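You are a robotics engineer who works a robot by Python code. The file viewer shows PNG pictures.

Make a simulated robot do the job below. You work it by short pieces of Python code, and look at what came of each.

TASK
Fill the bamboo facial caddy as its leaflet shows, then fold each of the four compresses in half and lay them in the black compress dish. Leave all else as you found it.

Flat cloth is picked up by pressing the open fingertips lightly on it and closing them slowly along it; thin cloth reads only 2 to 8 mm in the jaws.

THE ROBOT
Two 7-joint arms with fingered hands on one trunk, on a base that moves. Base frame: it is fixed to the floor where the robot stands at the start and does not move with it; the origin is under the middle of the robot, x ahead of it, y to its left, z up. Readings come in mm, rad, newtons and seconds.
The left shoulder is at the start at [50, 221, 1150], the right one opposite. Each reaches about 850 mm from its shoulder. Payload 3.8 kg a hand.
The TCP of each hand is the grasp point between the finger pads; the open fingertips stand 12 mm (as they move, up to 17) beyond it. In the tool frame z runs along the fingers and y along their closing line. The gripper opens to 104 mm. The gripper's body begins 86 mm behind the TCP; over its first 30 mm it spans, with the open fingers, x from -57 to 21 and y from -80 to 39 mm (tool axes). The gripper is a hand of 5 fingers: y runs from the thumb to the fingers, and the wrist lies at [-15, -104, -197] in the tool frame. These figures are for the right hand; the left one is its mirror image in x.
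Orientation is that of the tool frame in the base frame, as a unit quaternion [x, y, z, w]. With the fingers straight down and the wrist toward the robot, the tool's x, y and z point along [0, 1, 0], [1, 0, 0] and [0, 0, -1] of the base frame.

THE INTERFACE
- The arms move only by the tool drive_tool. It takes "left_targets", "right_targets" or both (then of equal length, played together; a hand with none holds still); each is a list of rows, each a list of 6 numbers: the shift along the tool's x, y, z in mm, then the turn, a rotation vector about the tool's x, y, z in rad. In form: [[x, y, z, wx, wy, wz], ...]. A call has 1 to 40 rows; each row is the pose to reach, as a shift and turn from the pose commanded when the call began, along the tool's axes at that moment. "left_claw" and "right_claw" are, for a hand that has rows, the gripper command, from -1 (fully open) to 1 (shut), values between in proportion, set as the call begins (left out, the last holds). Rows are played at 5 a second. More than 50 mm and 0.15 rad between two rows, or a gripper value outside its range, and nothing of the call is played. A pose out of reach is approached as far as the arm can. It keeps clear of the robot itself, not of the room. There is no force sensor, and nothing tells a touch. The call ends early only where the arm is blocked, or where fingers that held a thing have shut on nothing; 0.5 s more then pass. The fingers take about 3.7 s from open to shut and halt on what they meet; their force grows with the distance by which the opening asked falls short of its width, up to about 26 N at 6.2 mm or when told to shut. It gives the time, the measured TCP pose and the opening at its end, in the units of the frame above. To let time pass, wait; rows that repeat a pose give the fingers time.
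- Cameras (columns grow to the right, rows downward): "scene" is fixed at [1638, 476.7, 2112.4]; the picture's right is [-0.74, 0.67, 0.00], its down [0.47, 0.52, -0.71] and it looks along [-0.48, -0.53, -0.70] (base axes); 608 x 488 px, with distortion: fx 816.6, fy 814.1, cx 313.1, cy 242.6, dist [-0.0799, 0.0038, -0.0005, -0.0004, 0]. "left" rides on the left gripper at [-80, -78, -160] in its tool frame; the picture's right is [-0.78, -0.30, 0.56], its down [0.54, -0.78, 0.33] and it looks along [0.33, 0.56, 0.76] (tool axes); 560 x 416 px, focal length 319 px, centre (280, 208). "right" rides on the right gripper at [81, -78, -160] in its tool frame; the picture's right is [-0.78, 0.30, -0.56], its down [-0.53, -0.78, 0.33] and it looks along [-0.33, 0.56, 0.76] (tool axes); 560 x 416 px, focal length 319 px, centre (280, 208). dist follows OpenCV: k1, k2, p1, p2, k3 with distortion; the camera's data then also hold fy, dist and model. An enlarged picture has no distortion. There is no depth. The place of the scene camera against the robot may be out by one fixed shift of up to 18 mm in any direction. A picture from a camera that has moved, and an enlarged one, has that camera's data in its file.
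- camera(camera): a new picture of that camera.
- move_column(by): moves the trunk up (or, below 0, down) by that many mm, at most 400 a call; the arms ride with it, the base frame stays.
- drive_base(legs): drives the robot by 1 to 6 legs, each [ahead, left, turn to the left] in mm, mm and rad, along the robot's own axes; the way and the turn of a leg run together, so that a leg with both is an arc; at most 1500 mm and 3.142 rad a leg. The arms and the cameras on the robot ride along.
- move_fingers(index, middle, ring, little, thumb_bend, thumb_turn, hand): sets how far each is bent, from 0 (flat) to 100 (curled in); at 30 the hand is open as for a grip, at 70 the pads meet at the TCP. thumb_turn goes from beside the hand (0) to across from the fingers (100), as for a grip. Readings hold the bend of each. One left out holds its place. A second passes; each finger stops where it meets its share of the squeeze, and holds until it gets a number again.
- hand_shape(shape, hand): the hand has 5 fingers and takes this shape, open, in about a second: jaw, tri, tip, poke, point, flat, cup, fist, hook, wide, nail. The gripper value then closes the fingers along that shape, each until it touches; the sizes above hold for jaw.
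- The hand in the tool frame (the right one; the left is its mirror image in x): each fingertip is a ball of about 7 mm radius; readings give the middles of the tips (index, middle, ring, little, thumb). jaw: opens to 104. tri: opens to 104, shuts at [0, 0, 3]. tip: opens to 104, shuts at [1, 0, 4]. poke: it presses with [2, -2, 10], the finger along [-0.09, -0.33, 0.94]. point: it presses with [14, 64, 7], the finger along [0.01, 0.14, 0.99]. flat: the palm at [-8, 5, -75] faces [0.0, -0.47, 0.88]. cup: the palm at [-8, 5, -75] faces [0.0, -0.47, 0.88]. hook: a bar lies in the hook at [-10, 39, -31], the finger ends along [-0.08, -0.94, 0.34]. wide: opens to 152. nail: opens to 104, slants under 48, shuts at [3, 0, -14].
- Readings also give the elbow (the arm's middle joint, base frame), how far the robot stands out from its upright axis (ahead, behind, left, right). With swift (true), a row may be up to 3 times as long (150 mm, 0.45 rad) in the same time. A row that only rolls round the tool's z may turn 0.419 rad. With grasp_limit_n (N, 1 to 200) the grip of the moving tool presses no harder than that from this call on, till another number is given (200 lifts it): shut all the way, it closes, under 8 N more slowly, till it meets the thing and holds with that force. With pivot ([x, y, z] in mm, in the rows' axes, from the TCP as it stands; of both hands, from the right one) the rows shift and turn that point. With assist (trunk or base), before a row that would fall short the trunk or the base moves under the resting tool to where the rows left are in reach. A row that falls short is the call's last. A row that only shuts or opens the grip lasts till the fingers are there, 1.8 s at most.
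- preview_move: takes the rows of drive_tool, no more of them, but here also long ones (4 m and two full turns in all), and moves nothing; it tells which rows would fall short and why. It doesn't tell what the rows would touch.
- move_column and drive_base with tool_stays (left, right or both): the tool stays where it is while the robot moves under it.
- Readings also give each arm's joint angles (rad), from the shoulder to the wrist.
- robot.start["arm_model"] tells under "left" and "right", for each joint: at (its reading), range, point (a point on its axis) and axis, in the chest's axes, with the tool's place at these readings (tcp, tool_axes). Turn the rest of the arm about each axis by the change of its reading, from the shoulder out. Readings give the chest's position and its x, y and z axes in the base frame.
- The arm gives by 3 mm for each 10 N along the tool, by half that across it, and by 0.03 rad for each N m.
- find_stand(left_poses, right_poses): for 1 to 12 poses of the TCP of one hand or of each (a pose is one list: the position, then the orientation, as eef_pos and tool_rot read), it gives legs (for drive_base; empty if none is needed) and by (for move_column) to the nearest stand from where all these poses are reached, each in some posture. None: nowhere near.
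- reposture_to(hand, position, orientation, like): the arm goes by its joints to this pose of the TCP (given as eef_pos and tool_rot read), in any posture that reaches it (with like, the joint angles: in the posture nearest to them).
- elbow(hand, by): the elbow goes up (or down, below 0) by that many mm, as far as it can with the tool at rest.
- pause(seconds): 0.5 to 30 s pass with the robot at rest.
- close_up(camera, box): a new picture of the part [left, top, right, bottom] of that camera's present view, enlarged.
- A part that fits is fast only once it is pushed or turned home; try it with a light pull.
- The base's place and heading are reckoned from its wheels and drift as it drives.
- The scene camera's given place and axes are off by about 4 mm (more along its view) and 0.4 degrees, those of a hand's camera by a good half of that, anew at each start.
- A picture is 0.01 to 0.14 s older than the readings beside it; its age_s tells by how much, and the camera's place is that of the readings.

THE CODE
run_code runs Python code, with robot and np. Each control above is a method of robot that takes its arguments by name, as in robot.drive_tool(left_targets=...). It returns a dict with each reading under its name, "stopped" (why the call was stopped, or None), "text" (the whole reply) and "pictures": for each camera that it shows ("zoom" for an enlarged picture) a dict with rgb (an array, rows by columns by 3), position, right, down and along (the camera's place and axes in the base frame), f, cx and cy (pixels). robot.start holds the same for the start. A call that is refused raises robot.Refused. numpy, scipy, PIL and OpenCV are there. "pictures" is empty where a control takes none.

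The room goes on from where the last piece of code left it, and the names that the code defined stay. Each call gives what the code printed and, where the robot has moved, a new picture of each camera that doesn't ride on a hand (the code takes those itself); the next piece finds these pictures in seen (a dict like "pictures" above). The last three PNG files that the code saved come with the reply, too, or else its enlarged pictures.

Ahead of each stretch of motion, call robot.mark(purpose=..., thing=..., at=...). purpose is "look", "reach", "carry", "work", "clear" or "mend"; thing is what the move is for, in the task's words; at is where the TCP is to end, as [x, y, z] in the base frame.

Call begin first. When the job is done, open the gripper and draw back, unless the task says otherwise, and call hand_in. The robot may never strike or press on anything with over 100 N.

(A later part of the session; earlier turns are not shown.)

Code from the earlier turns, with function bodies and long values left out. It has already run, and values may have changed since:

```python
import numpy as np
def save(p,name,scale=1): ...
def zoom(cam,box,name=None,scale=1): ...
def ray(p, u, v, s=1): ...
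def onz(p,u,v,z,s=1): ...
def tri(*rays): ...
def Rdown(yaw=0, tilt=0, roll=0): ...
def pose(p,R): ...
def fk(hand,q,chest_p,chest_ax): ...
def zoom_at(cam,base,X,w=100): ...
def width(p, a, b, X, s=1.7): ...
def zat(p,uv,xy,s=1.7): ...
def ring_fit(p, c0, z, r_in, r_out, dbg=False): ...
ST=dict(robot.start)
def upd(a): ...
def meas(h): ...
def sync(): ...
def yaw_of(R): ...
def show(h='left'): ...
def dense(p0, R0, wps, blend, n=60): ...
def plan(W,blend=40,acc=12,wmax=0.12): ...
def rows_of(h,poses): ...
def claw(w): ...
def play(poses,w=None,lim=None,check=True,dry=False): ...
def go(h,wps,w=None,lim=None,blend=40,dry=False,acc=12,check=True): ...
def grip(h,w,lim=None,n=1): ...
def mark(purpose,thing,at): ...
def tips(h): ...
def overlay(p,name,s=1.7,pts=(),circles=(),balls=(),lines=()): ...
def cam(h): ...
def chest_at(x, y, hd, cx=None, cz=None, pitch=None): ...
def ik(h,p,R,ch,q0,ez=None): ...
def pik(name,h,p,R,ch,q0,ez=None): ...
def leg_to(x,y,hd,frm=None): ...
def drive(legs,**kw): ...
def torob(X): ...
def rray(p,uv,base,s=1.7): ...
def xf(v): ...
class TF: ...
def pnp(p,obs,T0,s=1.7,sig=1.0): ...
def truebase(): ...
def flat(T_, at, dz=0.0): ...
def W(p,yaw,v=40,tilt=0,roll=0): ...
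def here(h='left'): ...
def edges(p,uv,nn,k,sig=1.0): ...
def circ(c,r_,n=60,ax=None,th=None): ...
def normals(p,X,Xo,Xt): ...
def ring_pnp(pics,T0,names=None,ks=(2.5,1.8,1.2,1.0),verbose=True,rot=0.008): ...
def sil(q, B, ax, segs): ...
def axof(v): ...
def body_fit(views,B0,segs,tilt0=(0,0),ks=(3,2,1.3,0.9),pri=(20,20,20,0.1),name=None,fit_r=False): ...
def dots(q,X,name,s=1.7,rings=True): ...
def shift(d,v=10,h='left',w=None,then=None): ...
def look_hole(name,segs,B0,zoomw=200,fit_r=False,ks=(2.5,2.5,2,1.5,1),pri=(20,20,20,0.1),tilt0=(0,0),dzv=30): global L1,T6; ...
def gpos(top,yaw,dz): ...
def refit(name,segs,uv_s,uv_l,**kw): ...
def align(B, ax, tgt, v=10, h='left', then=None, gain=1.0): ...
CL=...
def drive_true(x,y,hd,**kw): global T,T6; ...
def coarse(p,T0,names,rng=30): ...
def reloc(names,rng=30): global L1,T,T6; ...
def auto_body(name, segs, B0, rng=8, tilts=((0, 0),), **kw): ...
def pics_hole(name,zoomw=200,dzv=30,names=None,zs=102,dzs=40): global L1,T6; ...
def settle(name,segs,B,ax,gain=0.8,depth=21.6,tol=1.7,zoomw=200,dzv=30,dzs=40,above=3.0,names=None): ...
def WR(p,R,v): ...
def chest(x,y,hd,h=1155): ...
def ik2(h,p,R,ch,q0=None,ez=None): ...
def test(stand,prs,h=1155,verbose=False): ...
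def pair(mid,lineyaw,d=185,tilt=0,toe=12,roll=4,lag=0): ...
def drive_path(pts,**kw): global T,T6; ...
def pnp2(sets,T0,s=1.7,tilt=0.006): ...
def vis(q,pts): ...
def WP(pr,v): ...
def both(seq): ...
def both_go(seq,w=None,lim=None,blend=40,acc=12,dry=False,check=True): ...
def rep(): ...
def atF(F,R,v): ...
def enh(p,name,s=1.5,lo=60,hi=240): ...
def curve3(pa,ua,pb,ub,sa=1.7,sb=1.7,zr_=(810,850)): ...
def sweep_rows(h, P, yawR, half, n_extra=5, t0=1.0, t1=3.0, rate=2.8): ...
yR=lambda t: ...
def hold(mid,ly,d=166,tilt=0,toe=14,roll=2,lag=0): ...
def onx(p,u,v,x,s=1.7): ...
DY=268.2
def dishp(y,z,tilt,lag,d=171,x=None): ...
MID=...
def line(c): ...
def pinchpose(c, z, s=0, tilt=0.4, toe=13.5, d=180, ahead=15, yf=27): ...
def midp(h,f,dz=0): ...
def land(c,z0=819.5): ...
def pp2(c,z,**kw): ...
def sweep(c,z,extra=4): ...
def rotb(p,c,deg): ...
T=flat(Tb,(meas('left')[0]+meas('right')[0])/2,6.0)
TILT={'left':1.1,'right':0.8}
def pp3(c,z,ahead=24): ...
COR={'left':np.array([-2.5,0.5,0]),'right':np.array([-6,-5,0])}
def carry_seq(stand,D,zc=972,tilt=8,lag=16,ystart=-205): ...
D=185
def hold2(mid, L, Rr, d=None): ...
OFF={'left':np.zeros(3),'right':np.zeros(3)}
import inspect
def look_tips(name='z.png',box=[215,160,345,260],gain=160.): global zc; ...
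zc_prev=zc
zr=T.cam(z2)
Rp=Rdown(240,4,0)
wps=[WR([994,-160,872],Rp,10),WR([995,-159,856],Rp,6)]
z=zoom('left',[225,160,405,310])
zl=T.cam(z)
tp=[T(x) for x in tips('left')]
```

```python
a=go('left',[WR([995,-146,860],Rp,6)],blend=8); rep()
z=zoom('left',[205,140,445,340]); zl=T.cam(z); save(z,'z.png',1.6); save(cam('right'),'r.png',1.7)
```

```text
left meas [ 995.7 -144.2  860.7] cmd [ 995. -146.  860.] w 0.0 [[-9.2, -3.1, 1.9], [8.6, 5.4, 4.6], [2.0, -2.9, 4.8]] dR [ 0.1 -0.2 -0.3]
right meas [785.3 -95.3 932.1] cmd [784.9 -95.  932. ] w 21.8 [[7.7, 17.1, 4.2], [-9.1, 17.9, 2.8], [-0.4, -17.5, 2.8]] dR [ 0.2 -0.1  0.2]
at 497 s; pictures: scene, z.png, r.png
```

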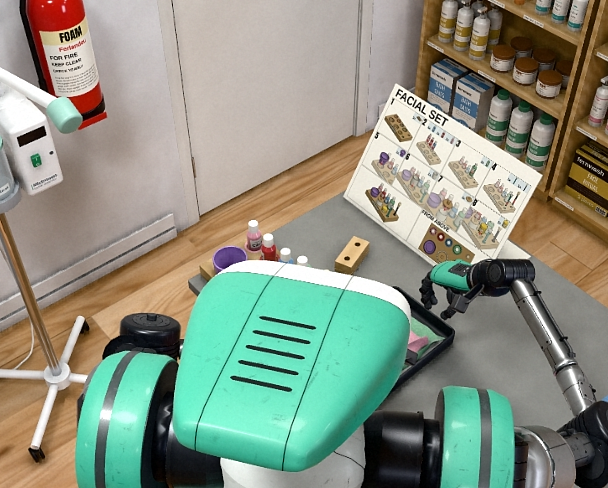

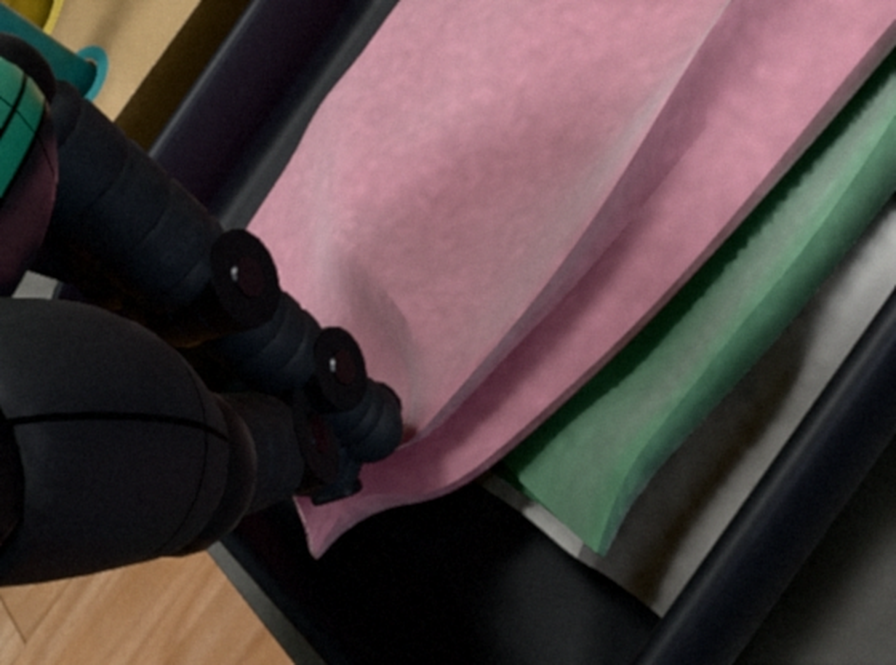

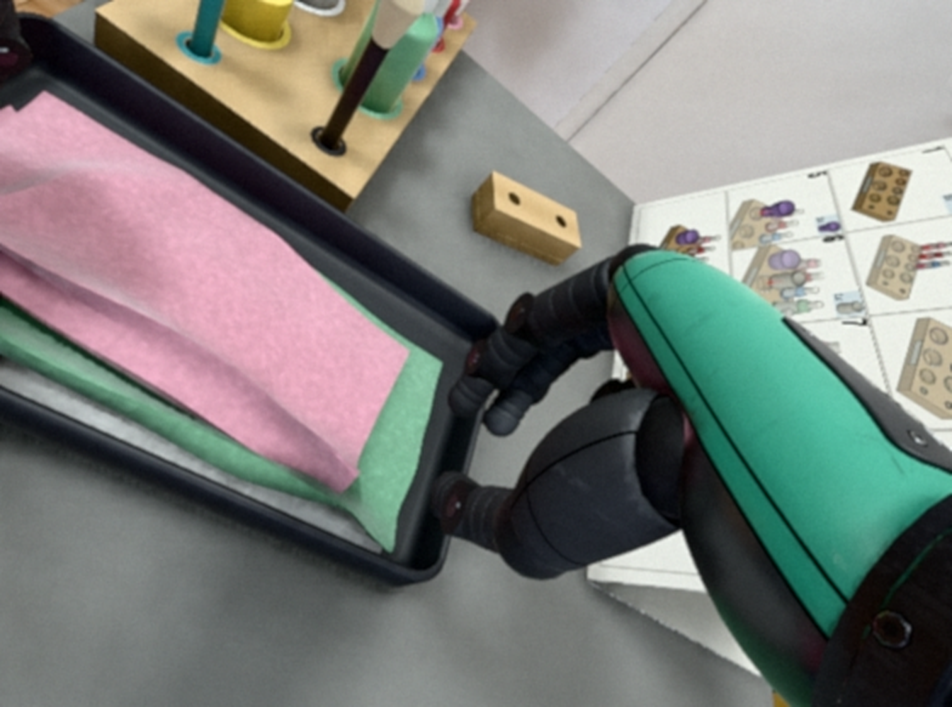

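```python
a=go('left',[WR([994,-132,880],Rp,8),WR([992,-116,872],Rp,8)],blend=12); rep()
z=zoom('left',[205,100,485,360]); zl=T.cam(z); save(z,'z.png',1.6); save(cam('right'),'r.png',1.7)
```

```text
left meas [ 992.4 -115.1  872.4] cmd [ 992. -116.  872.] w 0.0 [[-7.7, -3.1, 1.7], [8.6, 5.4, 4.6], [2.0, -2.9, 4.8]] dR [ 0.1 -0.1  0.2]
right meas [785.3 -95.3 931.9] cmd [784.9 -95.  932. ] w 21.8 [[7.7, 17.1, 4.2], [-9.1, 17.9, 2.8], [-0.4, -17.5, 2.8]] dR [ 0.2 -0.1  0.2]
at 499 s; pictures: scene, z.png, r.png
```

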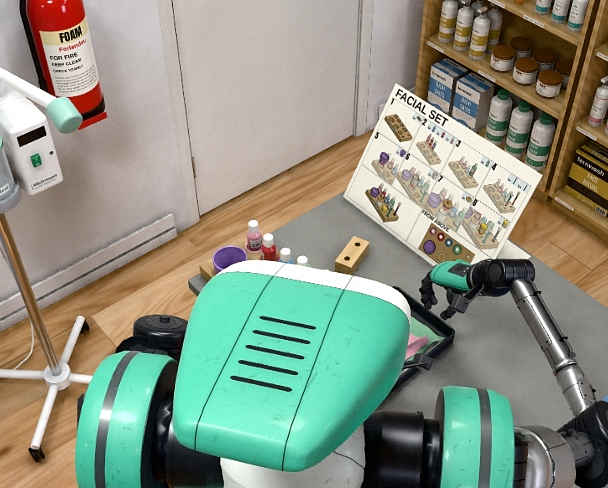

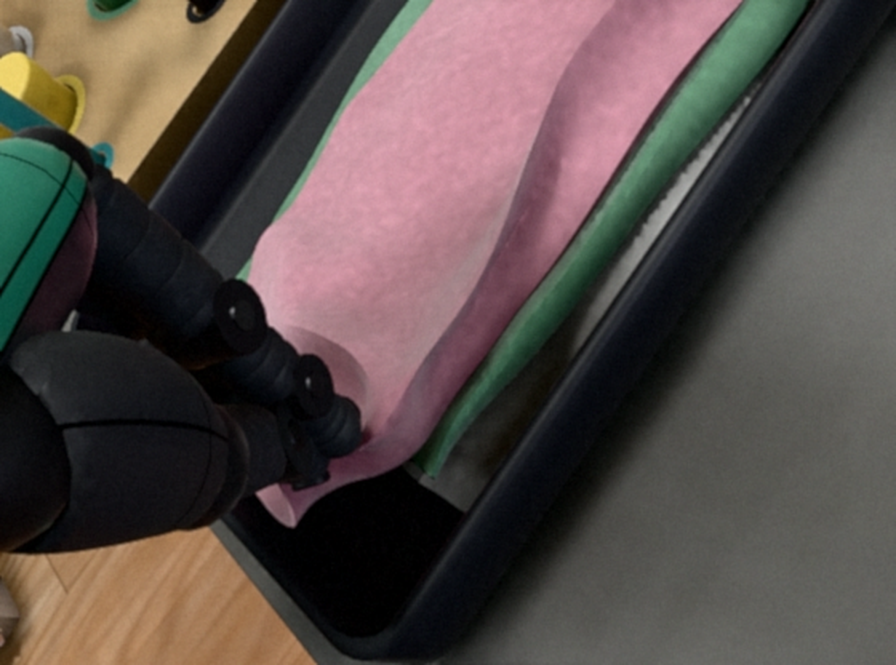

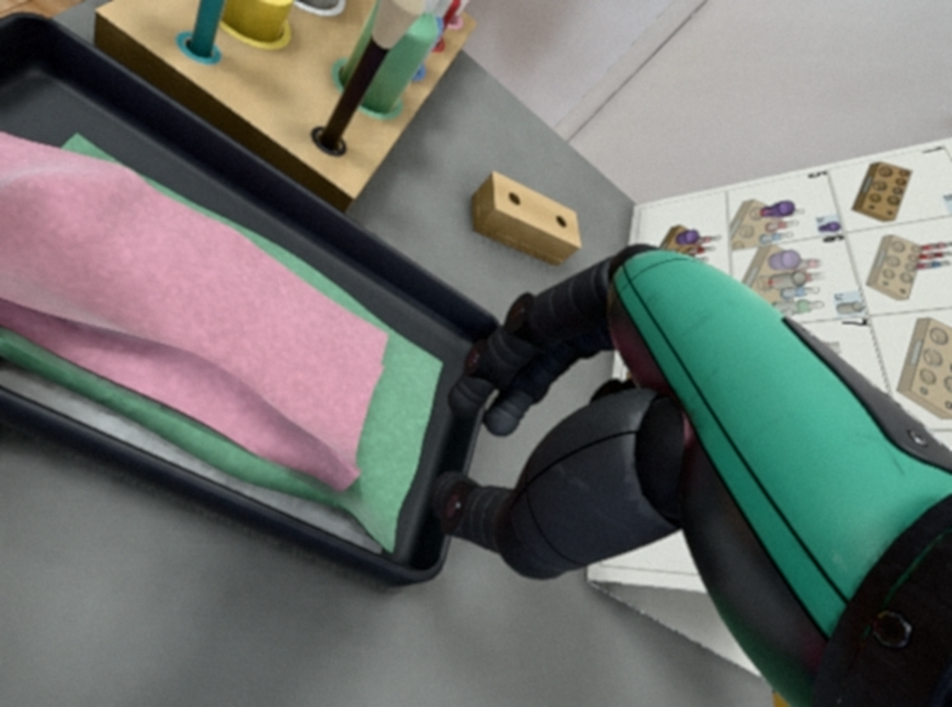

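```python
a=go('left',[WR([988,-110,848],Rp,7)],blend=12); rep()
a=grip('left',18,n=3)
a=go('left',[WR([988,-110,880],Rp,10),WR([992,-130,925],Rp,16)],blend=12); rep()
pl=cam('left'); save(pl,'l.png',1.7); save(cam('right'),'r.png',1.7)
```

```text
left meas [ 988.6 -109.4  848.3] cmd [ 988. -110.  848.] w 0.0 [[-7.7, -3.1, 1.7], [8.6, 5.4, 4.6], [2.0, -2.9, 4.8]] dR [ 0.1 -0.1  0.2]
right meas [785.2 -95.3 931.9] cmd [784.9 -95.  932. ] w 21.8 [[7.7, 17.1, 4.2], [-9.1, 17.9, 2.8], [-0.4, -17.5, 2.8]] dR [ 0.2 -0.1  0.2]
left meas [ 993.  -129.1  925.5] cmd [ 992. -130.  925.] w 16.6 [[-9.1, 15.7, 3.4], [9.4, 16.7, 4.2], [-0.5, -17.4, 3.2]] dR [ 0.1 -0.3  0.2]
right meas [785.4 -95.5 932. ] cmd [784.9 -95.  932. ] w 21.8 [[7.7, 17.1, 4.2], [-9.1, 17.9, 2.8], [-0.4, -17.5, 2.8]] dR [ 0.2 -0.1  0.2]
at 503 s; pictures: scene, l.png, r.png
```

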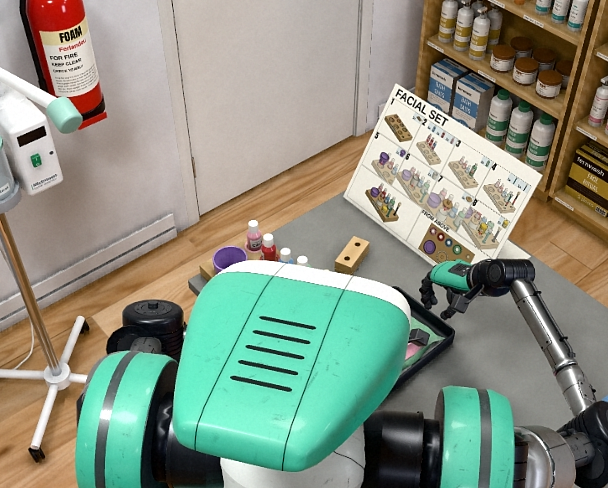

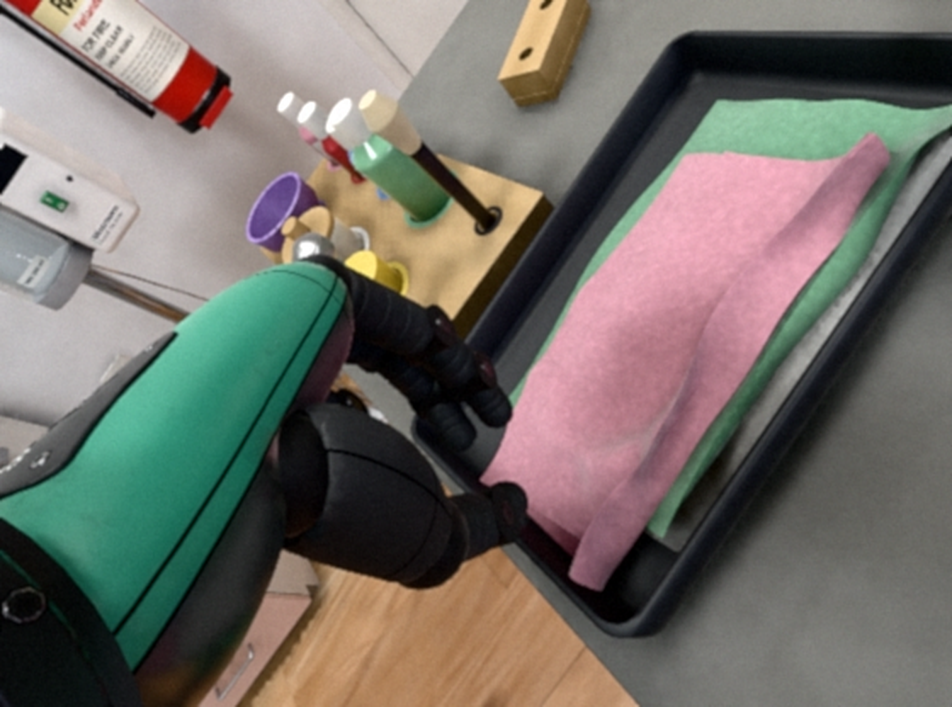

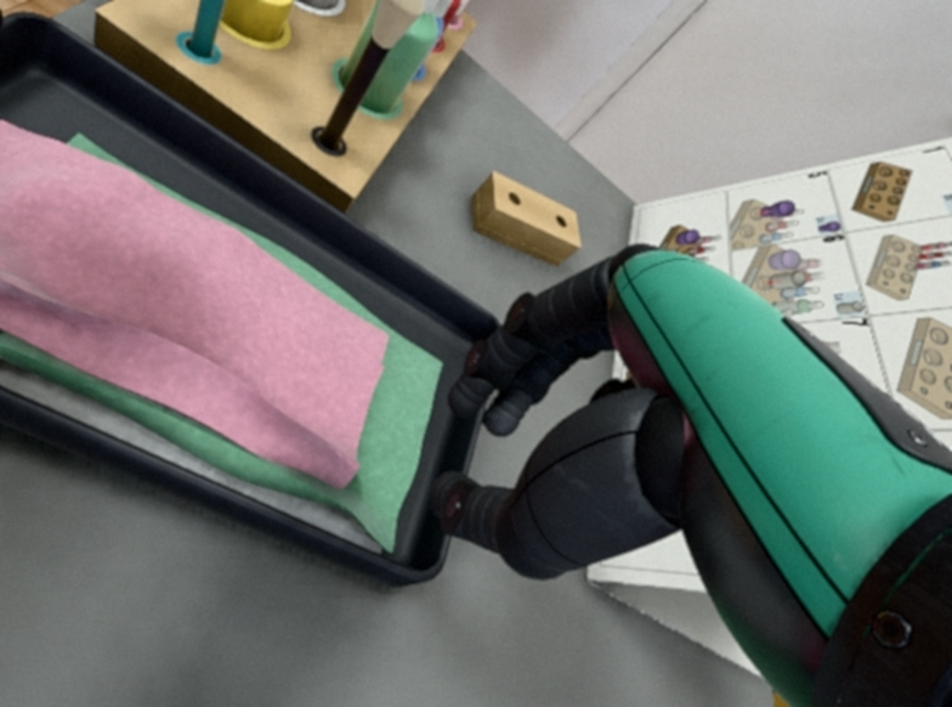

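```python
z=zoom('left',[250,240,410,380]); zl=T.cam(z); save(z,'z.png',1.6)
z2=zoom('right',[150,170,290,320]); zr=T.cam(z2); save(z2,'z2.png',1.6)
z3=zoom('left',[380,40,560,170]); zl2=T.cam(z3); save(z3,'z3.png',1.6)
```

```text
at 503 s; pictures: z.png, z2.png, z3.png
```

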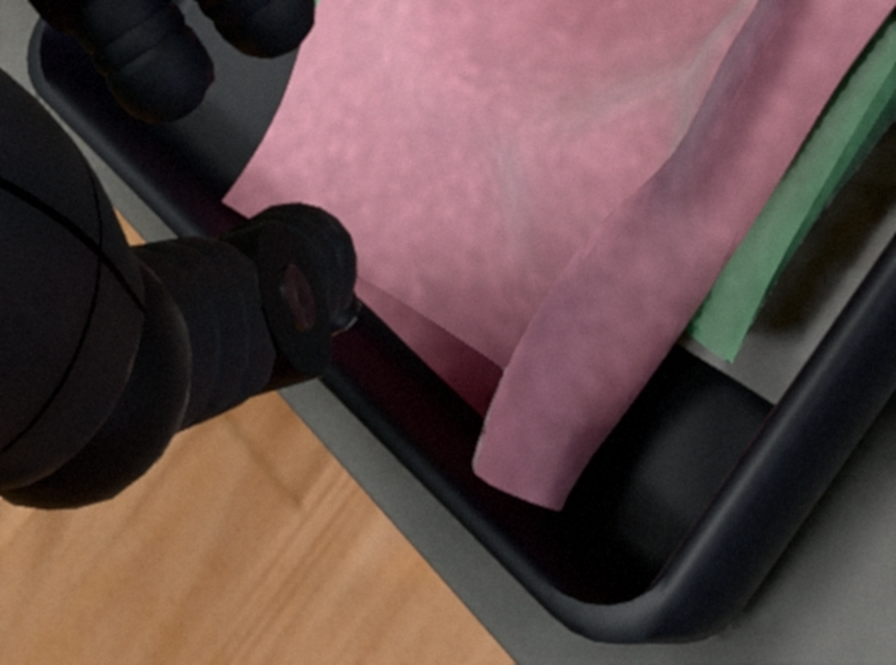

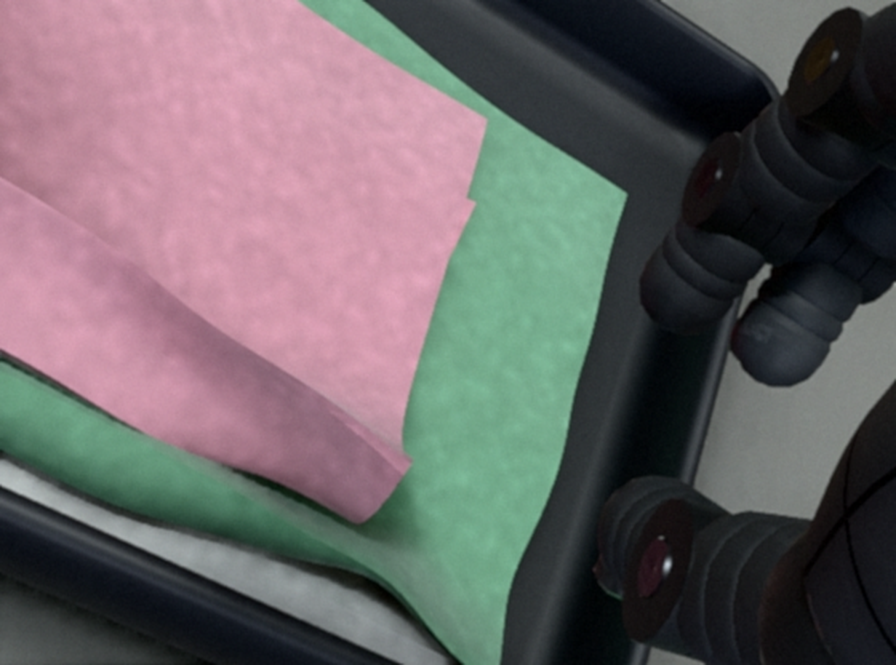

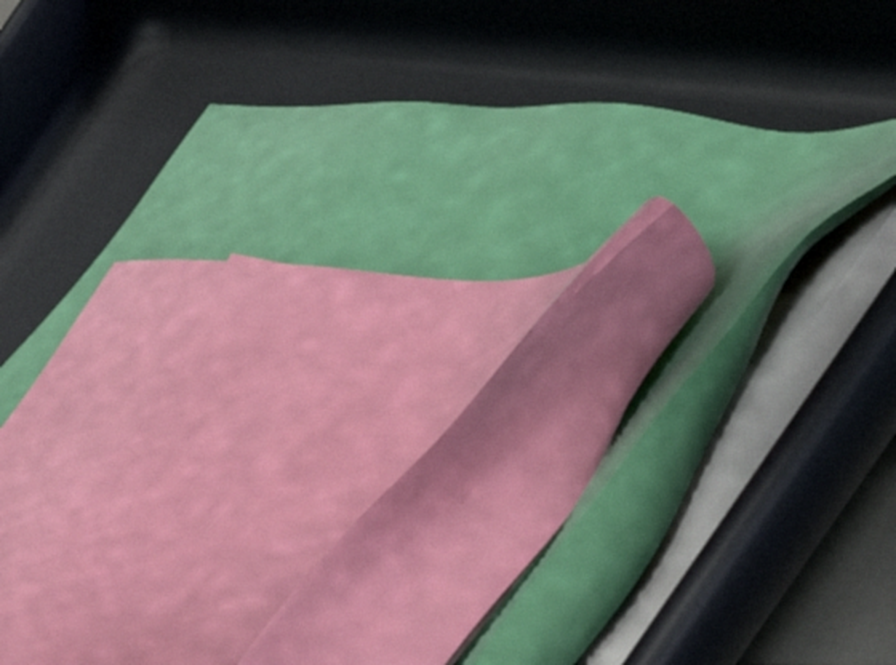

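```python
for nm,a_,b_ in [('topfar',(113,263),(487,120)),('botfar',(232,254),(475,203)),('looptop',(660,197),(412,463)),('loopside',(713,280),(360,522)),('green',(209,104),(628,195))]:
    print(nm,tri(ray(zl2,*a_,1.6),ray(zr,*b_,1.6)), onz(zl2,*a_,826,1.6).round(), onz(zr,*b_,826,1.6).round())
for nm,(u,v) in dict(topc=(222,202),botedge=(358,297),botedge2=(485,418),l1=(473,468),l2=(558,508),tope=(503,368)).items():
    print(nm,[onz(zl,u,v,zz,1.6).round(0)[:2].tolist() for zz in (818,828,840,850,860)])
s=cam('scene'); 
zs=zoom('scene',[380,290,470,370]); save(zs,'zs.png',1.6)
```

```text
topfar (array([ 799.8, -201.6,  827.4]), [2.9, 2.9]) [ 800. -199.  826.] [ 799. -206.  826.]
botfar (array([ 796.7, -177.2,  830.9]), [3.0, 3.0]) [ 795. -177.  826.] [ 795. -184.  826.]
looptop (array([ 799.7, -103.4,  860.8]), [3.0, 3.0]) [ 774. -114.  826.] [ 788. -122.  826.]
loopside (array([800. , -97. , 844.1]), [2.8, 2.8]) [ 788. -100.  826.] [ 794. -107.  826.]
green (array([ 759.9, -204.8,  824.8]), [2.9, 2.9]) [ 762. -200.  826.] [ 759. -207.  826.]
topc [[1024.0, -202.0], [1022.0, -195.0], [1019.0, -186.0], [1017.0, -179.0], [1015.0, -171.0]]
botedge [[1020.0, -163.0], [1018.0, -157.0], [1016.0, -150.0], [1014.0, -144.0], [1012.0, -139.0]]
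botedge2 [[1022.0, -129.0], [1020.0, -124.0], [1017.0, -119.0], [1015.0, -114.0], [1013.0, -110.0]]
l1 [[1030.0, -126.0], [1028.0, -121.0], [1025.0, -116.0], [1022.0, -112.0], [1020.0, -107.0]]
l2 [[1025.0, -110.0], [1023.0, -106.0], [1021.0, -101.0], [1018.0, -98.0], [1016.0, -94.0]]
tope [[1013.0, -131.0], [1011.0, -126.0], [1009.0, -121.0], [1008.0, -116.0], [1006.0, -112.0]]
at 503 s; pictures: zs.png
```

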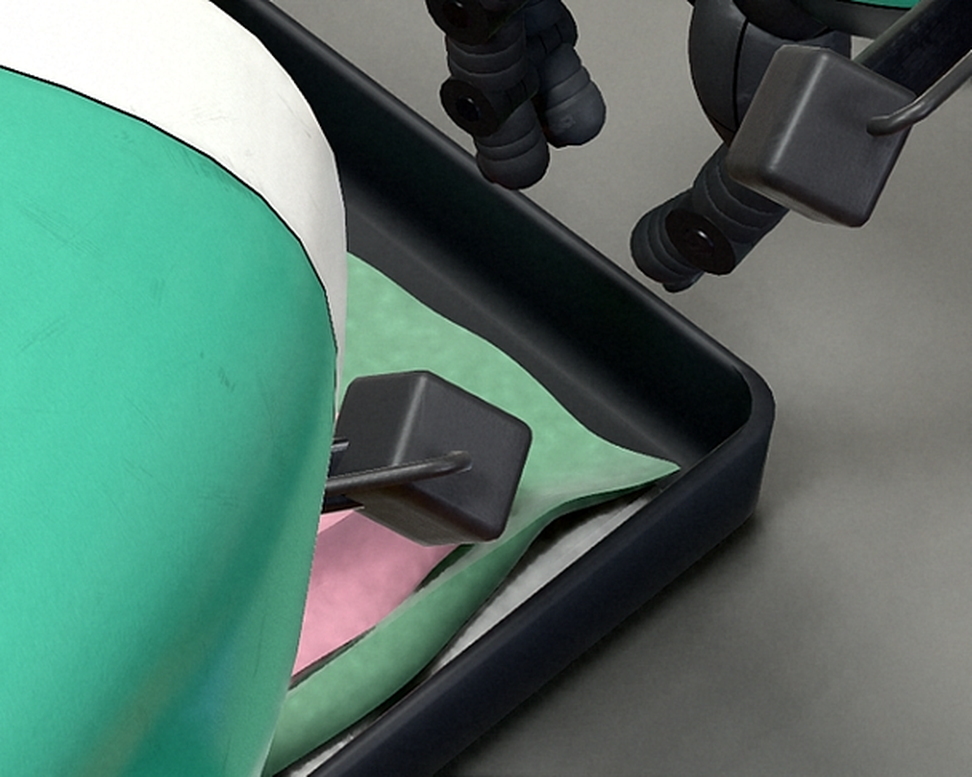

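```python
print(TILT,COR,OFF,D,DY,truebase(),ST.keys())
print(line('blue'),MID['blue'],CL)
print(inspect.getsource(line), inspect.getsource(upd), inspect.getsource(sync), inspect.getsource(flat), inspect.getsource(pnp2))
TILT={'left':0.75,'right':0.8}
for stand in [(1338,98,165),(1330,100,165),(1320,100,165),(1338,98,170),(1338,98,160)]:
    print(stand,test(stand,[pp3('blue',817),pp3('blue',900)],1155))
```

```text
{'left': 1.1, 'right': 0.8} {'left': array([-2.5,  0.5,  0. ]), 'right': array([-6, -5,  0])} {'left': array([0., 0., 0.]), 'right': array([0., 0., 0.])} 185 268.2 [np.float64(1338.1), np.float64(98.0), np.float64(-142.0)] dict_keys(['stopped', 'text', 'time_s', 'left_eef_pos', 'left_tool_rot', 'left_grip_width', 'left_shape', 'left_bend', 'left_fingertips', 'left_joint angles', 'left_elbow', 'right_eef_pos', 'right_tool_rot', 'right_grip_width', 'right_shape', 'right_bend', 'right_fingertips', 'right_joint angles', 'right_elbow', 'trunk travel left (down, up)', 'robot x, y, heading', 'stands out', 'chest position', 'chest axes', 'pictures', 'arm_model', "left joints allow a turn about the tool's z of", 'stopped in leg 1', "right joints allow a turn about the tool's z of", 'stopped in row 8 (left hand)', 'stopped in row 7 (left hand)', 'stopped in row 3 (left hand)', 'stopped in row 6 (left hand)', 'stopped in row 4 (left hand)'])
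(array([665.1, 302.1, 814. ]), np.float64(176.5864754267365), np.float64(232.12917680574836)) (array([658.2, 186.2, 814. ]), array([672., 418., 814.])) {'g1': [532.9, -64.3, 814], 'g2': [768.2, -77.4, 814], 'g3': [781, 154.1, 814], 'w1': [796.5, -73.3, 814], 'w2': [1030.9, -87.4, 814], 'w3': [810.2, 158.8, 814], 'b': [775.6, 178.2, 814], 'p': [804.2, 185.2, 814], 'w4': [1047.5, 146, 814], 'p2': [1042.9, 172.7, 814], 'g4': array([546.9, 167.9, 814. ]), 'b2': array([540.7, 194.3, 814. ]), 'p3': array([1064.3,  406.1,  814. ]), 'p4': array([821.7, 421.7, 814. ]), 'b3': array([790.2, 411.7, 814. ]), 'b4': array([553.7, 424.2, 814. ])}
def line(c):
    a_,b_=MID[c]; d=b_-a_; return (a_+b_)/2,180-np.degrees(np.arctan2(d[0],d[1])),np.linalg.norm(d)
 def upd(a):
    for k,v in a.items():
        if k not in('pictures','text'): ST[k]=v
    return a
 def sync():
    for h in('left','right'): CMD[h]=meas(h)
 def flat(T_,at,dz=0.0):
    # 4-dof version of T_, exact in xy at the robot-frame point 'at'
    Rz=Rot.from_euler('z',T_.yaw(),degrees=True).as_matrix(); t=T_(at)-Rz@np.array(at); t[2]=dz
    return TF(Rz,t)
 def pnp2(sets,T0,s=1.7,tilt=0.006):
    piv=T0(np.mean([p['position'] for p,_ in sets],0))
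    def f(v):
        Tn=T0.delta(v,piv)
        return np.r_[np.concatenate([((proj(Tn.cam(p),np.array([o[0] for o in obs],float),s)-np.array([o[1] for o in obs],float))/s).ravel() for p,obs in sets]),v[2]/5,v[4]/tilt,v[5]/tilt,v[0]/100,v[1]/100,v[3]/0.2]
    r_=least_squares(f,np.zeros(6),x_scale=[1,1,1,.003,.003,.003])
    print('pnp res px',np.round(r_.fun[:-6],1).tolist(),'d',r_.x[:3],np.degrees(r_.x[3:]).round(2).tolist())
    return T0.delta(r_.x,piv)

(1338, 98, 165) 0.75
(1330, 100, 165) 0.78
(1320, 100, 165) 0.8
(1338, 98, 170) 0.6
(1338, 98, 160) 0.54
at 503 s; pictures: none, as the robot has not moved
```

```python
m_,ly_,_=line('blue')
robot.mark(purpose='reach',thing='blue compress',at=T.inv()([641,214,838]).tolist())
a=upd(robot.move_column(by=-100,tool_stays='both')); sync(); print(a['stopped'],ST['chest position']); rep()
if not a['stopped']:
    a=drive_path([(1338,98,-195)]); sync(); rep()
    pl=cam('left'); pr_=cam('right'); 
    Q=[CL[k] for k in('b2','b','b3','b4')]
    overlay(T.cam(pl),'l.png',pts=Q); overlay(T.cam(pr_),'r.png',pts=Q)
```

```text
None [1347.9, 171.2, 1154.1]
left meas [ 992.5 -128.7  926.4] cmd [ 992.5 -128.7  926.4] w 16.6 [[-9.1, 15.7, 3.4], [9.4, 16.7, 4.2], [-0.5, -17.4, 3.2]] dR [0. 0. 0.]
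right meas [784.8 -95.7 932.7] cmd [784.8 -95.7 932.7] w 21.8 [[7.7, 17.1, 4.2], [-9.1, 17.9, 2.8], [-0.4, -17.5, 2.8]] dR [0. 0. 0.]
[[0.1, -0.02, -0.93]]
base [1356.7, 177.8, 3.083] stands [620.0, 350.0, 320.0, 510.0] chest [1344.5, 179.5, 1154.1] stopped None
true base guess [np.float64(1338.0), np.float64(98.0), np.float64(165.0)]
left meas [944.9 240.8 925.5] cmd [944.9 240.8 925.5] w 16.6 [[-9.1, 15.7, 3.4], [9.4, 16.7, 4.2], [-0.5, -17.4, 3.2]] dR [0. 0. 0.]
right meas [847.3 426.7 931.5] cmd [847.3 426.7 931.5] w 21.8 [[7.7, 17.1, 4.2], [-9.1, 17.9, 2.8], [-0.4, -17.5, 2.8]] dR [0. 0. 0.]
at 508 s; pictures: scene, l.png, r.png
```

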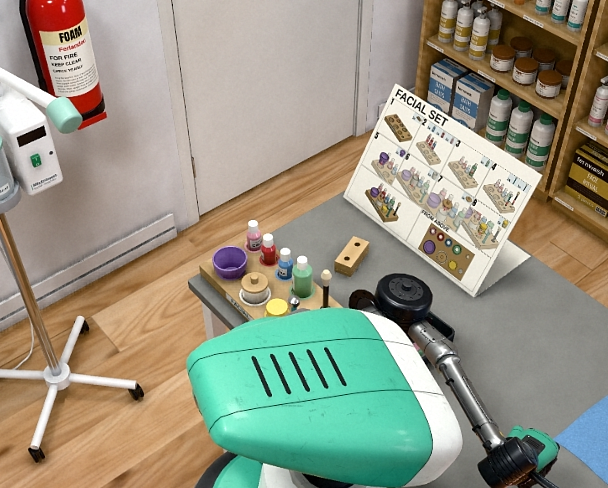

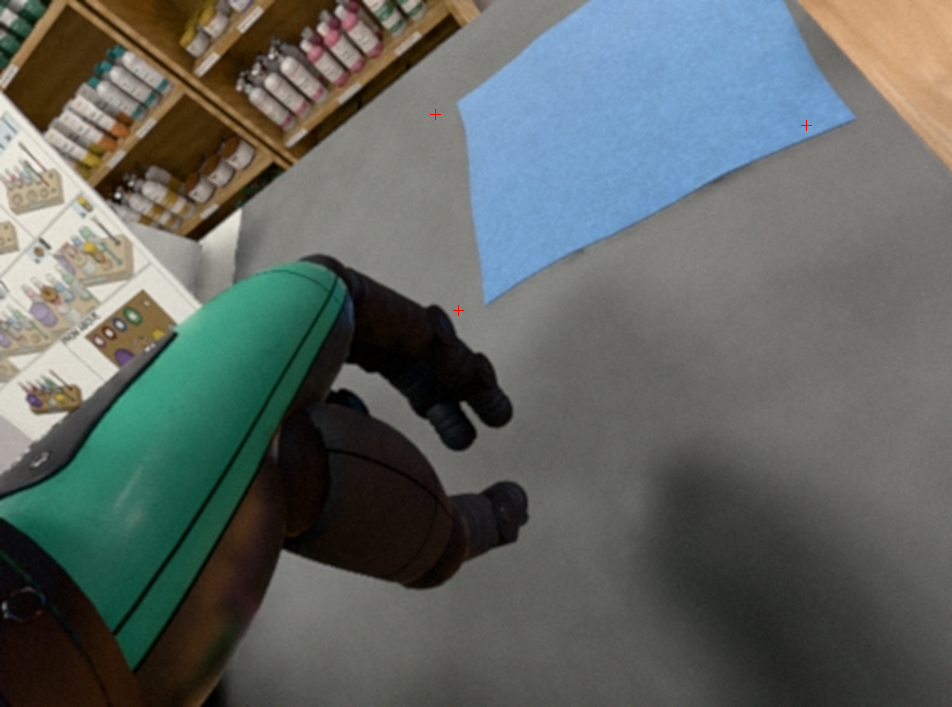

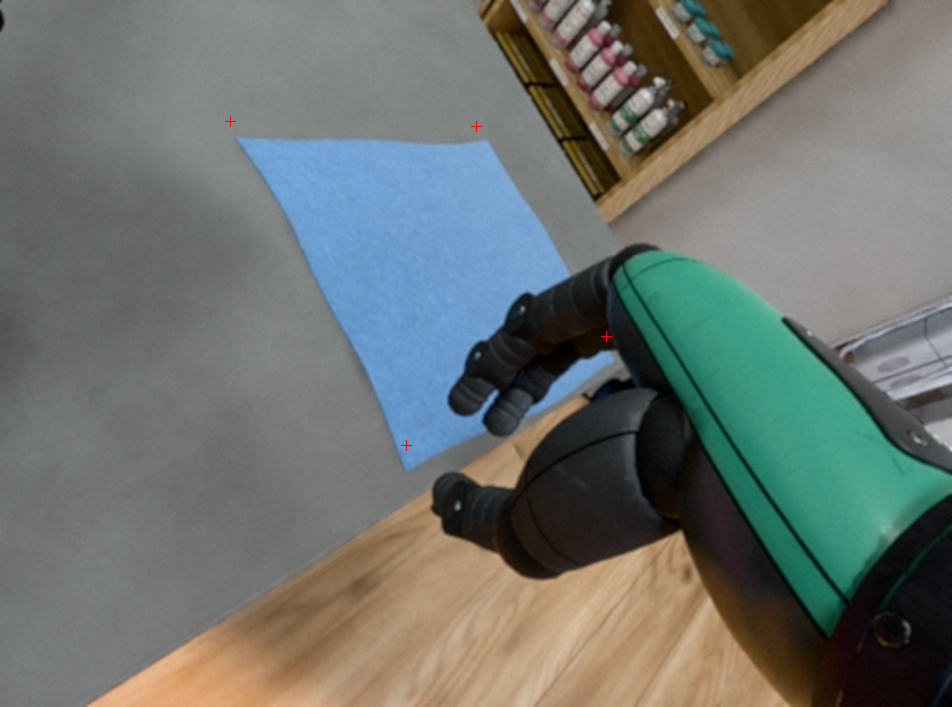

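```python
Tb=pnp2([(pl,[(CL['b2'],(458,103)),(CL['b'],(485,304)),(CL['b3'],(855,118))]),(pr_,[(CL['b2'],(487,141)),(CL['b'],(236,138)),(CL['b3'],(406,470))])],T)
T_old=T
T=flat(Tb,T.inv()([665,302,814]),6.0); T6=T; print(truebase())
for p_,obs in ((pl,[(458,103),(485,304),(855,118)]),(pr_,[(487,141),(236,138),(406,470)])):
    print([onz(T.cam(p_),u,v,812,1.7).round(1).tolist() for u,v in obs])
print([tri(ray(T.cam(pl),*a_,1.7),ray(T.cam(pr_),*b_,1.7)) for a_,b_ in zip([(458,103),(485,304),(855,118)],[(487,141),(236,138),(406,470)])])
print('table edge',[onz(T.cam(pr_),u,v,812,1.7).round().tolist() for u,v in((90,706),(300,571),(580,393))])
print({h:(v[0].round(1)) for h,v in pp3('blue',838).items()})
```

```text
pnp res px [-2.4, -0.5, -4.6, 0.7, -2.6, -0.4, -0.3, 2.5, -0.3, 2.2, 0.8, 4.7] d [-10.8  -9.5  -1.5] [1.55, -0.18, -0.04]
[np.float64(1334.7), np.float64(97.0), np.float64(166.6)]
[[540.5, 196.6, 812.0], [775.5, 182.8, 812.0], [788.8, 414.2, 812.0]]
[[531.0, 187.1, 812.0], [771.8, 172.9, 812.0], [785.9, 407.6, 812.0]]
[(array([556.6, 200.2, 824.7]), [3.3, 3.3]), (array([784.8, 188. , 826.5]), [3.0, 3.0]), (array([797.1, 408.6, 825.4]), [2.7, 2.7])]
table edge [[950.0, 419.0, 812.0], [864.0, 421.0, 812.0], [613.0, 429.0, 812.0]]
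{'left': array([669.2, 206.3, 838. ]), 'right': array([677.1, 391.9, 838. ])}
at 508 s; pictures: none, as the robot has not moved
```

```python
COR={'left':np.array([-0.5,2.5,0]),'right':np.array([-5,-4.,0])}
for h in('left','right'): upd(robot.move_fingers(hand=h,index=47,middle=47,thumb_bend=65))
rep()
seq=[WP(pp3('blue',885),30),WP(pp3('blue',838),12)]
both_go(seq,dry=True)
a=both_go(seq,blend=30); rep()
pl=cam('left'); pr_=cam('right'); Q=[np.array(CL[k])*[1,1,0]+[0,0,812] for k in('b2','b','b3','b4')]
overlay(T.cam(pl),'l.png',pts=Q); overlay(T.cam(pr_),'r.png',pts=Q)
```

```text
left meas [938.1 229.2 925.5] cmd [937.9 229.1 925.5] w 37.3 [[-6.5, 37.4, 4.1], [10.4, 36.1, 4.0], [-0.1, -15.6, 2.7]] dR [0. 0. 0.]
right meas [835.5 412.5 931.5] cmd [835.3 412.3 931.5] w 36.2 [[6.1, 34.9, 4.0], [-11.2, 37.6, 3.6], [0.4, -14.5, 3.0]] dR [0. 0. 0.]
15 rows every row is in reach
left fingertips at the last pose, as now bent (base frame): [[647.0, 180.0, 829.0], [647.0, 163.0, 829.0], [690.0, 146.0, 887.0], [690.0, 134.0, 894.0], [699.0, 170.0, 829.0]]
right fingertips at the last pose, as now bent (base frame): [[626.0, 338.0, 829.0], [621.0, 354.0, 830.0], [659.0, 380.0, 887.0], [657.0, 392.0, 894.0], [673.0, 359.0, 829.0]]
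left meas [671.6 208.3 837.4] cmd [671.2 208.3 838. ] w 37.3 [[-6.5, 37.4, 4.1], [10.4, 36.1, 4.0], [-0.1, -15.6, 2.7]] dR [-0.1 -0.  -0.3]
right meas [678.6 392.5 837.5] cmd [678.1 392.9 838. ] w 36.5 [[6.2, 36.7, 3.9], [-11.2, 37.6, 3.6], [-0.6, -13.6, 2.6]] dR [0.1 0.1 0. ]
at 514 s; pictures: scene, l.png, r.png
```

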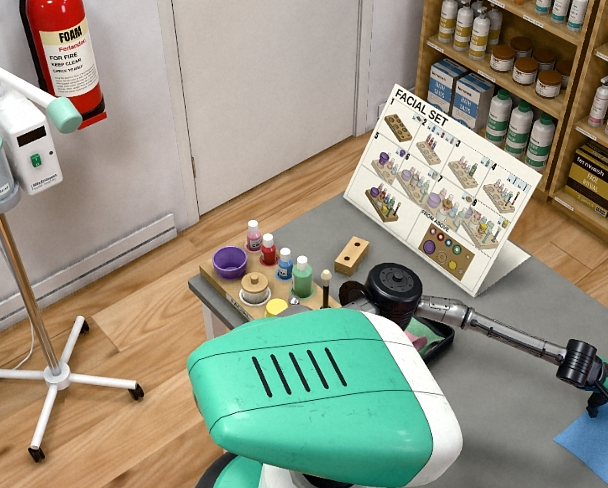

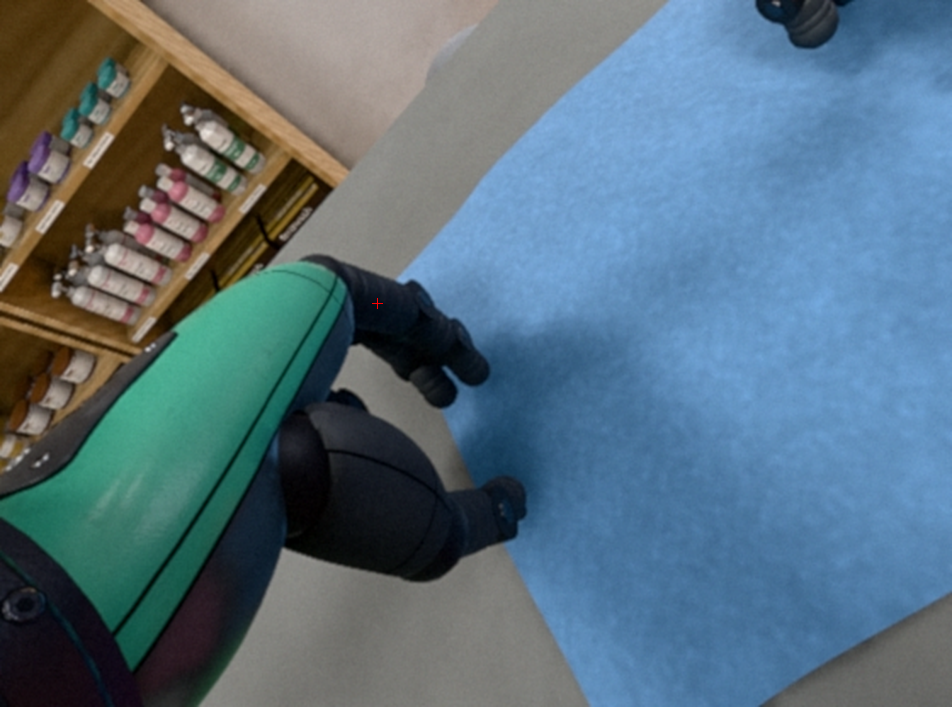

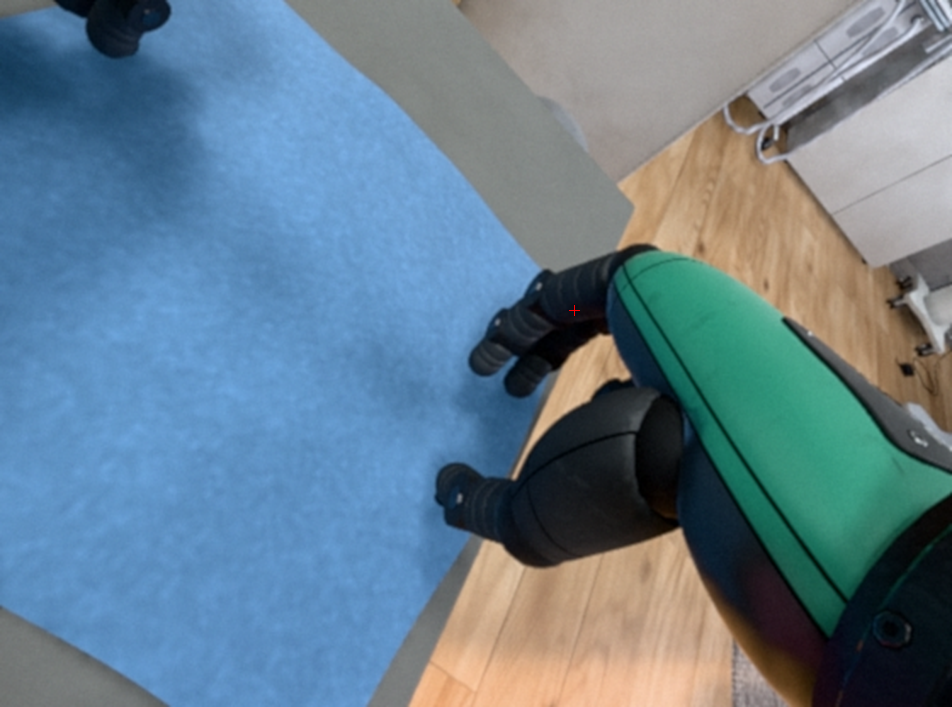

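```python
def edges(p_,pts): return np.array([onz(T.cam(p_),u,v,812,1.7) for u,v in pts])[:,:2]
print('L far',edges(pl,[(400,276),(480,185),(560,100),(668,2)]).round(1).tolist())
print('L side',edges(pl,[(443,412),(472,480),(510,555),(588,704)]).round(1).tolist())
print('L near',edges(pl,[(765,704),(860,643),(950,594)]).round(1).tolist())
print('R far',edges(pr_,[(541,268),(450,162),(390,97),(287,2)]).round(1).tolist())
print('R side',edges(pr_,[(545,395),(468,542),(420,615),(368,704)]).round(1).tolist())
print('R near',edges(pr_,[(2,606),(90,655),(166,704)]).round(1).tolist())
print('R table',edges(pr_,[(480,548),(412,704),(633,208)]).round(1).tolist())
for h in('left','right'): print(h,[T(x).round(1).tolist() for x in tips(h)[[0,1,4]]])
```

```text
L far [[539.1, 213.8], [537.7, 277.5], [539.6, 334.1], [550.1, 395.8]]
L side [[625.5, 193.7], [660.9, 188.9], [694.8, 186.5], [746.6, 183.8]]
L near [[771.6, 228.1], [773.0, 257.2], [775.5, 281.0]]
R far [[547.3, 395.3], [536.0, 323.8], [531.8, 281.5], [534.2, 221.0]]
R side [[612.8, 427.0], [694.2, 420.3], [725.6, 414.4], [755.7, 410.6]]
R near [[775.7, 310.6], [776.3, 334.2], [778.0, 357.4]]
R table [[693.3, 426.2], [749.7, 425.0], [436.5, 435.0]]
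left [[636.7, 223.5, 833.9], [634.0, 206.7, 834.0], [686.7, 204.7, 834.5]]
right [[642.9, 381.9, 834.0], [639.8, 399.0, 834.3], [692.0, 394.8, 834.7]]
at 514 s; pictures: none, as the robot has not moved
```

```python
COR['left']=COR['left']+[-2.5,1.5,0]; COR['right']=COR['right']+[-0.5,5,0]
a=both_go([WP(pp3('blue',826),6),WP(pp3('blue',817.3),4)],blend=2); rep()
for h in('left','right'): print(h,[T(x).round(1).tolist() for x in tips(h)[[0,1,4]]])
```

```text
left meas [668.9 210.  821.9] cmd [668.7 209.8 817.3] w 37.0 [[-6.5, 37.4, 4.1], [11.3, 37.6, 4.8], [-0.1, -15.6, 2.7]] dR [-0.2  0.   0.1]
right meas [678.8 397.3 821.2] cmd [677.6 397.9 817.3] w 36.3 [[6.2, 36.7, 3.9], [-11.2, 37.6, 3.6], [-0.6, -13.6, 2.6]] dR [-0.1  0.1 -0.1]
left [[634.2, 225.4, 818.4], [629.6, 208.2, 817.7], [684.0, 206.3, 818.9]]
right [[643.1, 386.5, 817.9], [640.0, 403.7, 818.2], [692.2, 399.5, 818.4]]
at 516 s; pictures: scene
```

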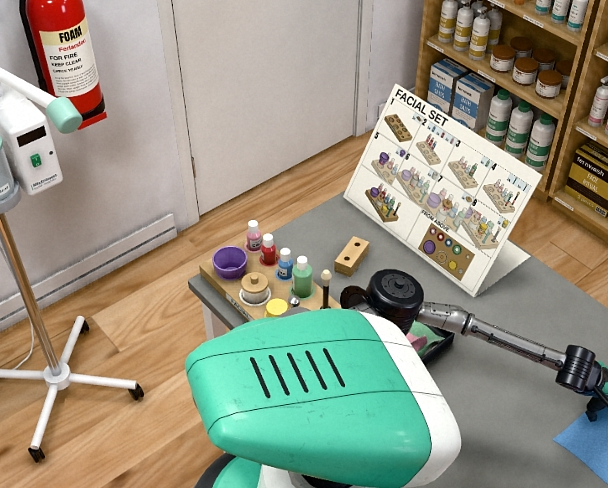

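```python
robot.mark(purpose='work',thing='blue compress',at=meas('left')[0].tolist())
for h in('left','right'): upd(robot.move_fingers(hand=h,index=62,middle=62))
rep()
zl=zoom('left',[205,150,405,350],'zl.png',1.5); zr=zoom('right',[155,150,355,350],'zr.png',1.5)
```

```text
left meas [666.6 210.5 822.3] cmd [668.7 209.8 817.3] w 17.8 [[-6.3, 18.0, 3.8], [11.2, 22.0, 5.2], [-0.1, -15.6, 2.7]] dR [-0.8  0.1  0.3]
right meas [676.4 396.7 821.6] cmd [677.6 397.9 817.3] w 17.8 [[6.1, 17.7, 3.7], [-10.4, 22.7, 4.9], [0.4, -15.3, 2.9]] dR [-0.6  0.  -0.1]
at 518 s; pictures: scene, zl.png, zr.png
```

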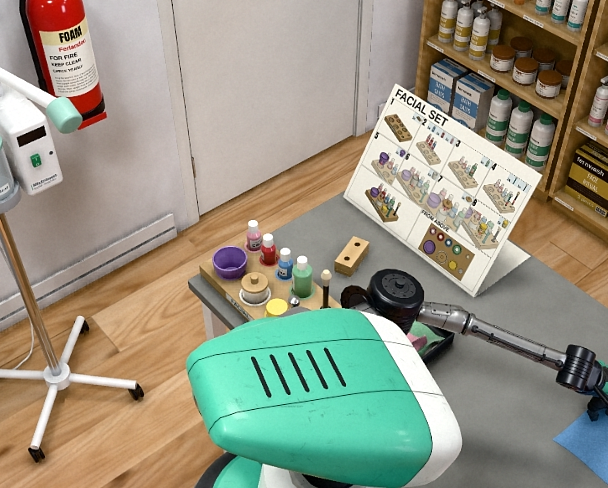

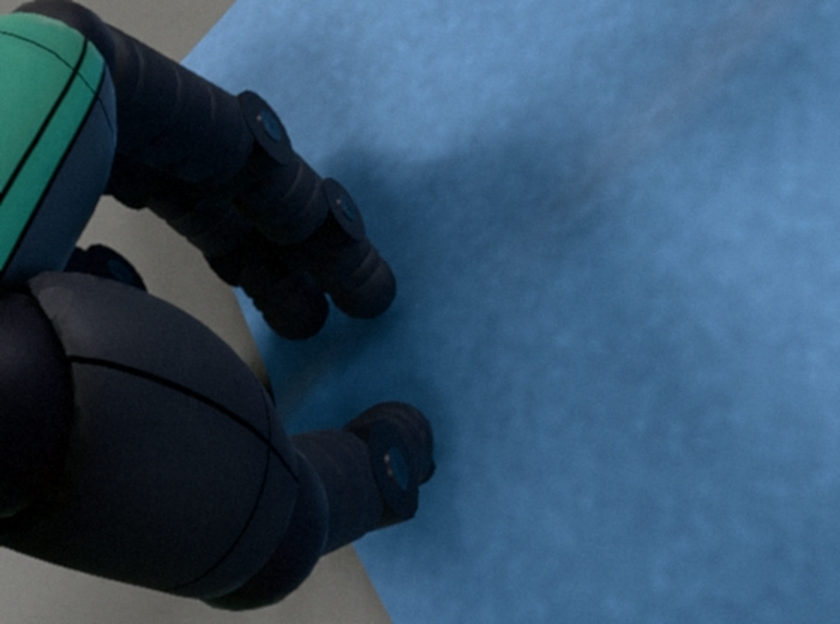

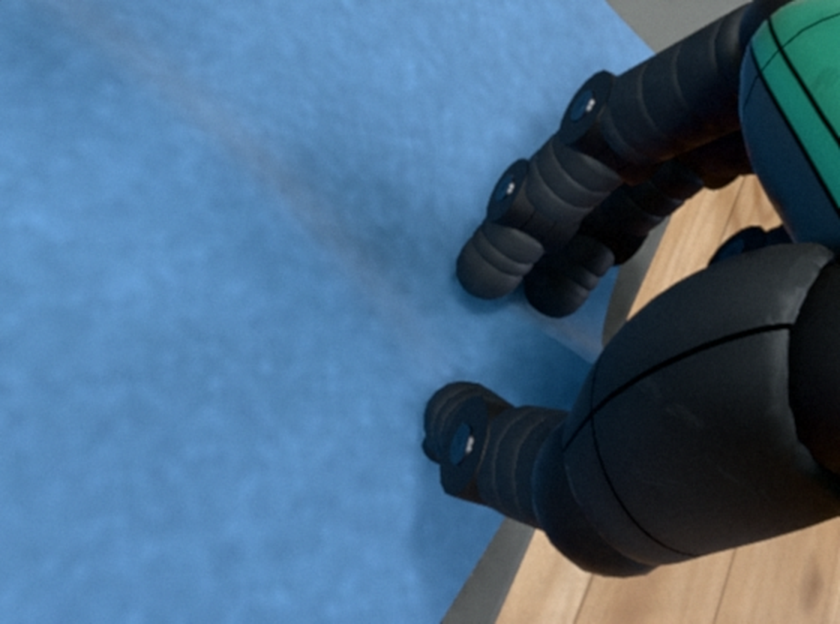

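```python
a=grip(['left','right'],0,lim=200,n=4); rep()
zl=zoom('left',[205,150,405,350],'zl.png',1.5); zr=zoom('right',[155,150,355,350],'zr.png',1.5)
```

```text
left meas [668.4 210.5 820.7] cmd [668.7 209.8 817.3] w 2.9 [[-7.6, -1.8, 1.4], [9.2, 16.9, 2.4], [1.8, 5.2, -1.1]] dR [-0.3 -0.   0.3]
right meas [678.8 396.6 819.3] cmd [677.6 397.9 817.3] w 2.4 [[6.6, -2.6, 2.8], [-10.2, 12.8, 1.2], [-1.7, 0.0, 0.0]] dR [-0.   0.2 -0.1]
at 521 s; pictures: scene, zl.png, zr.png
```

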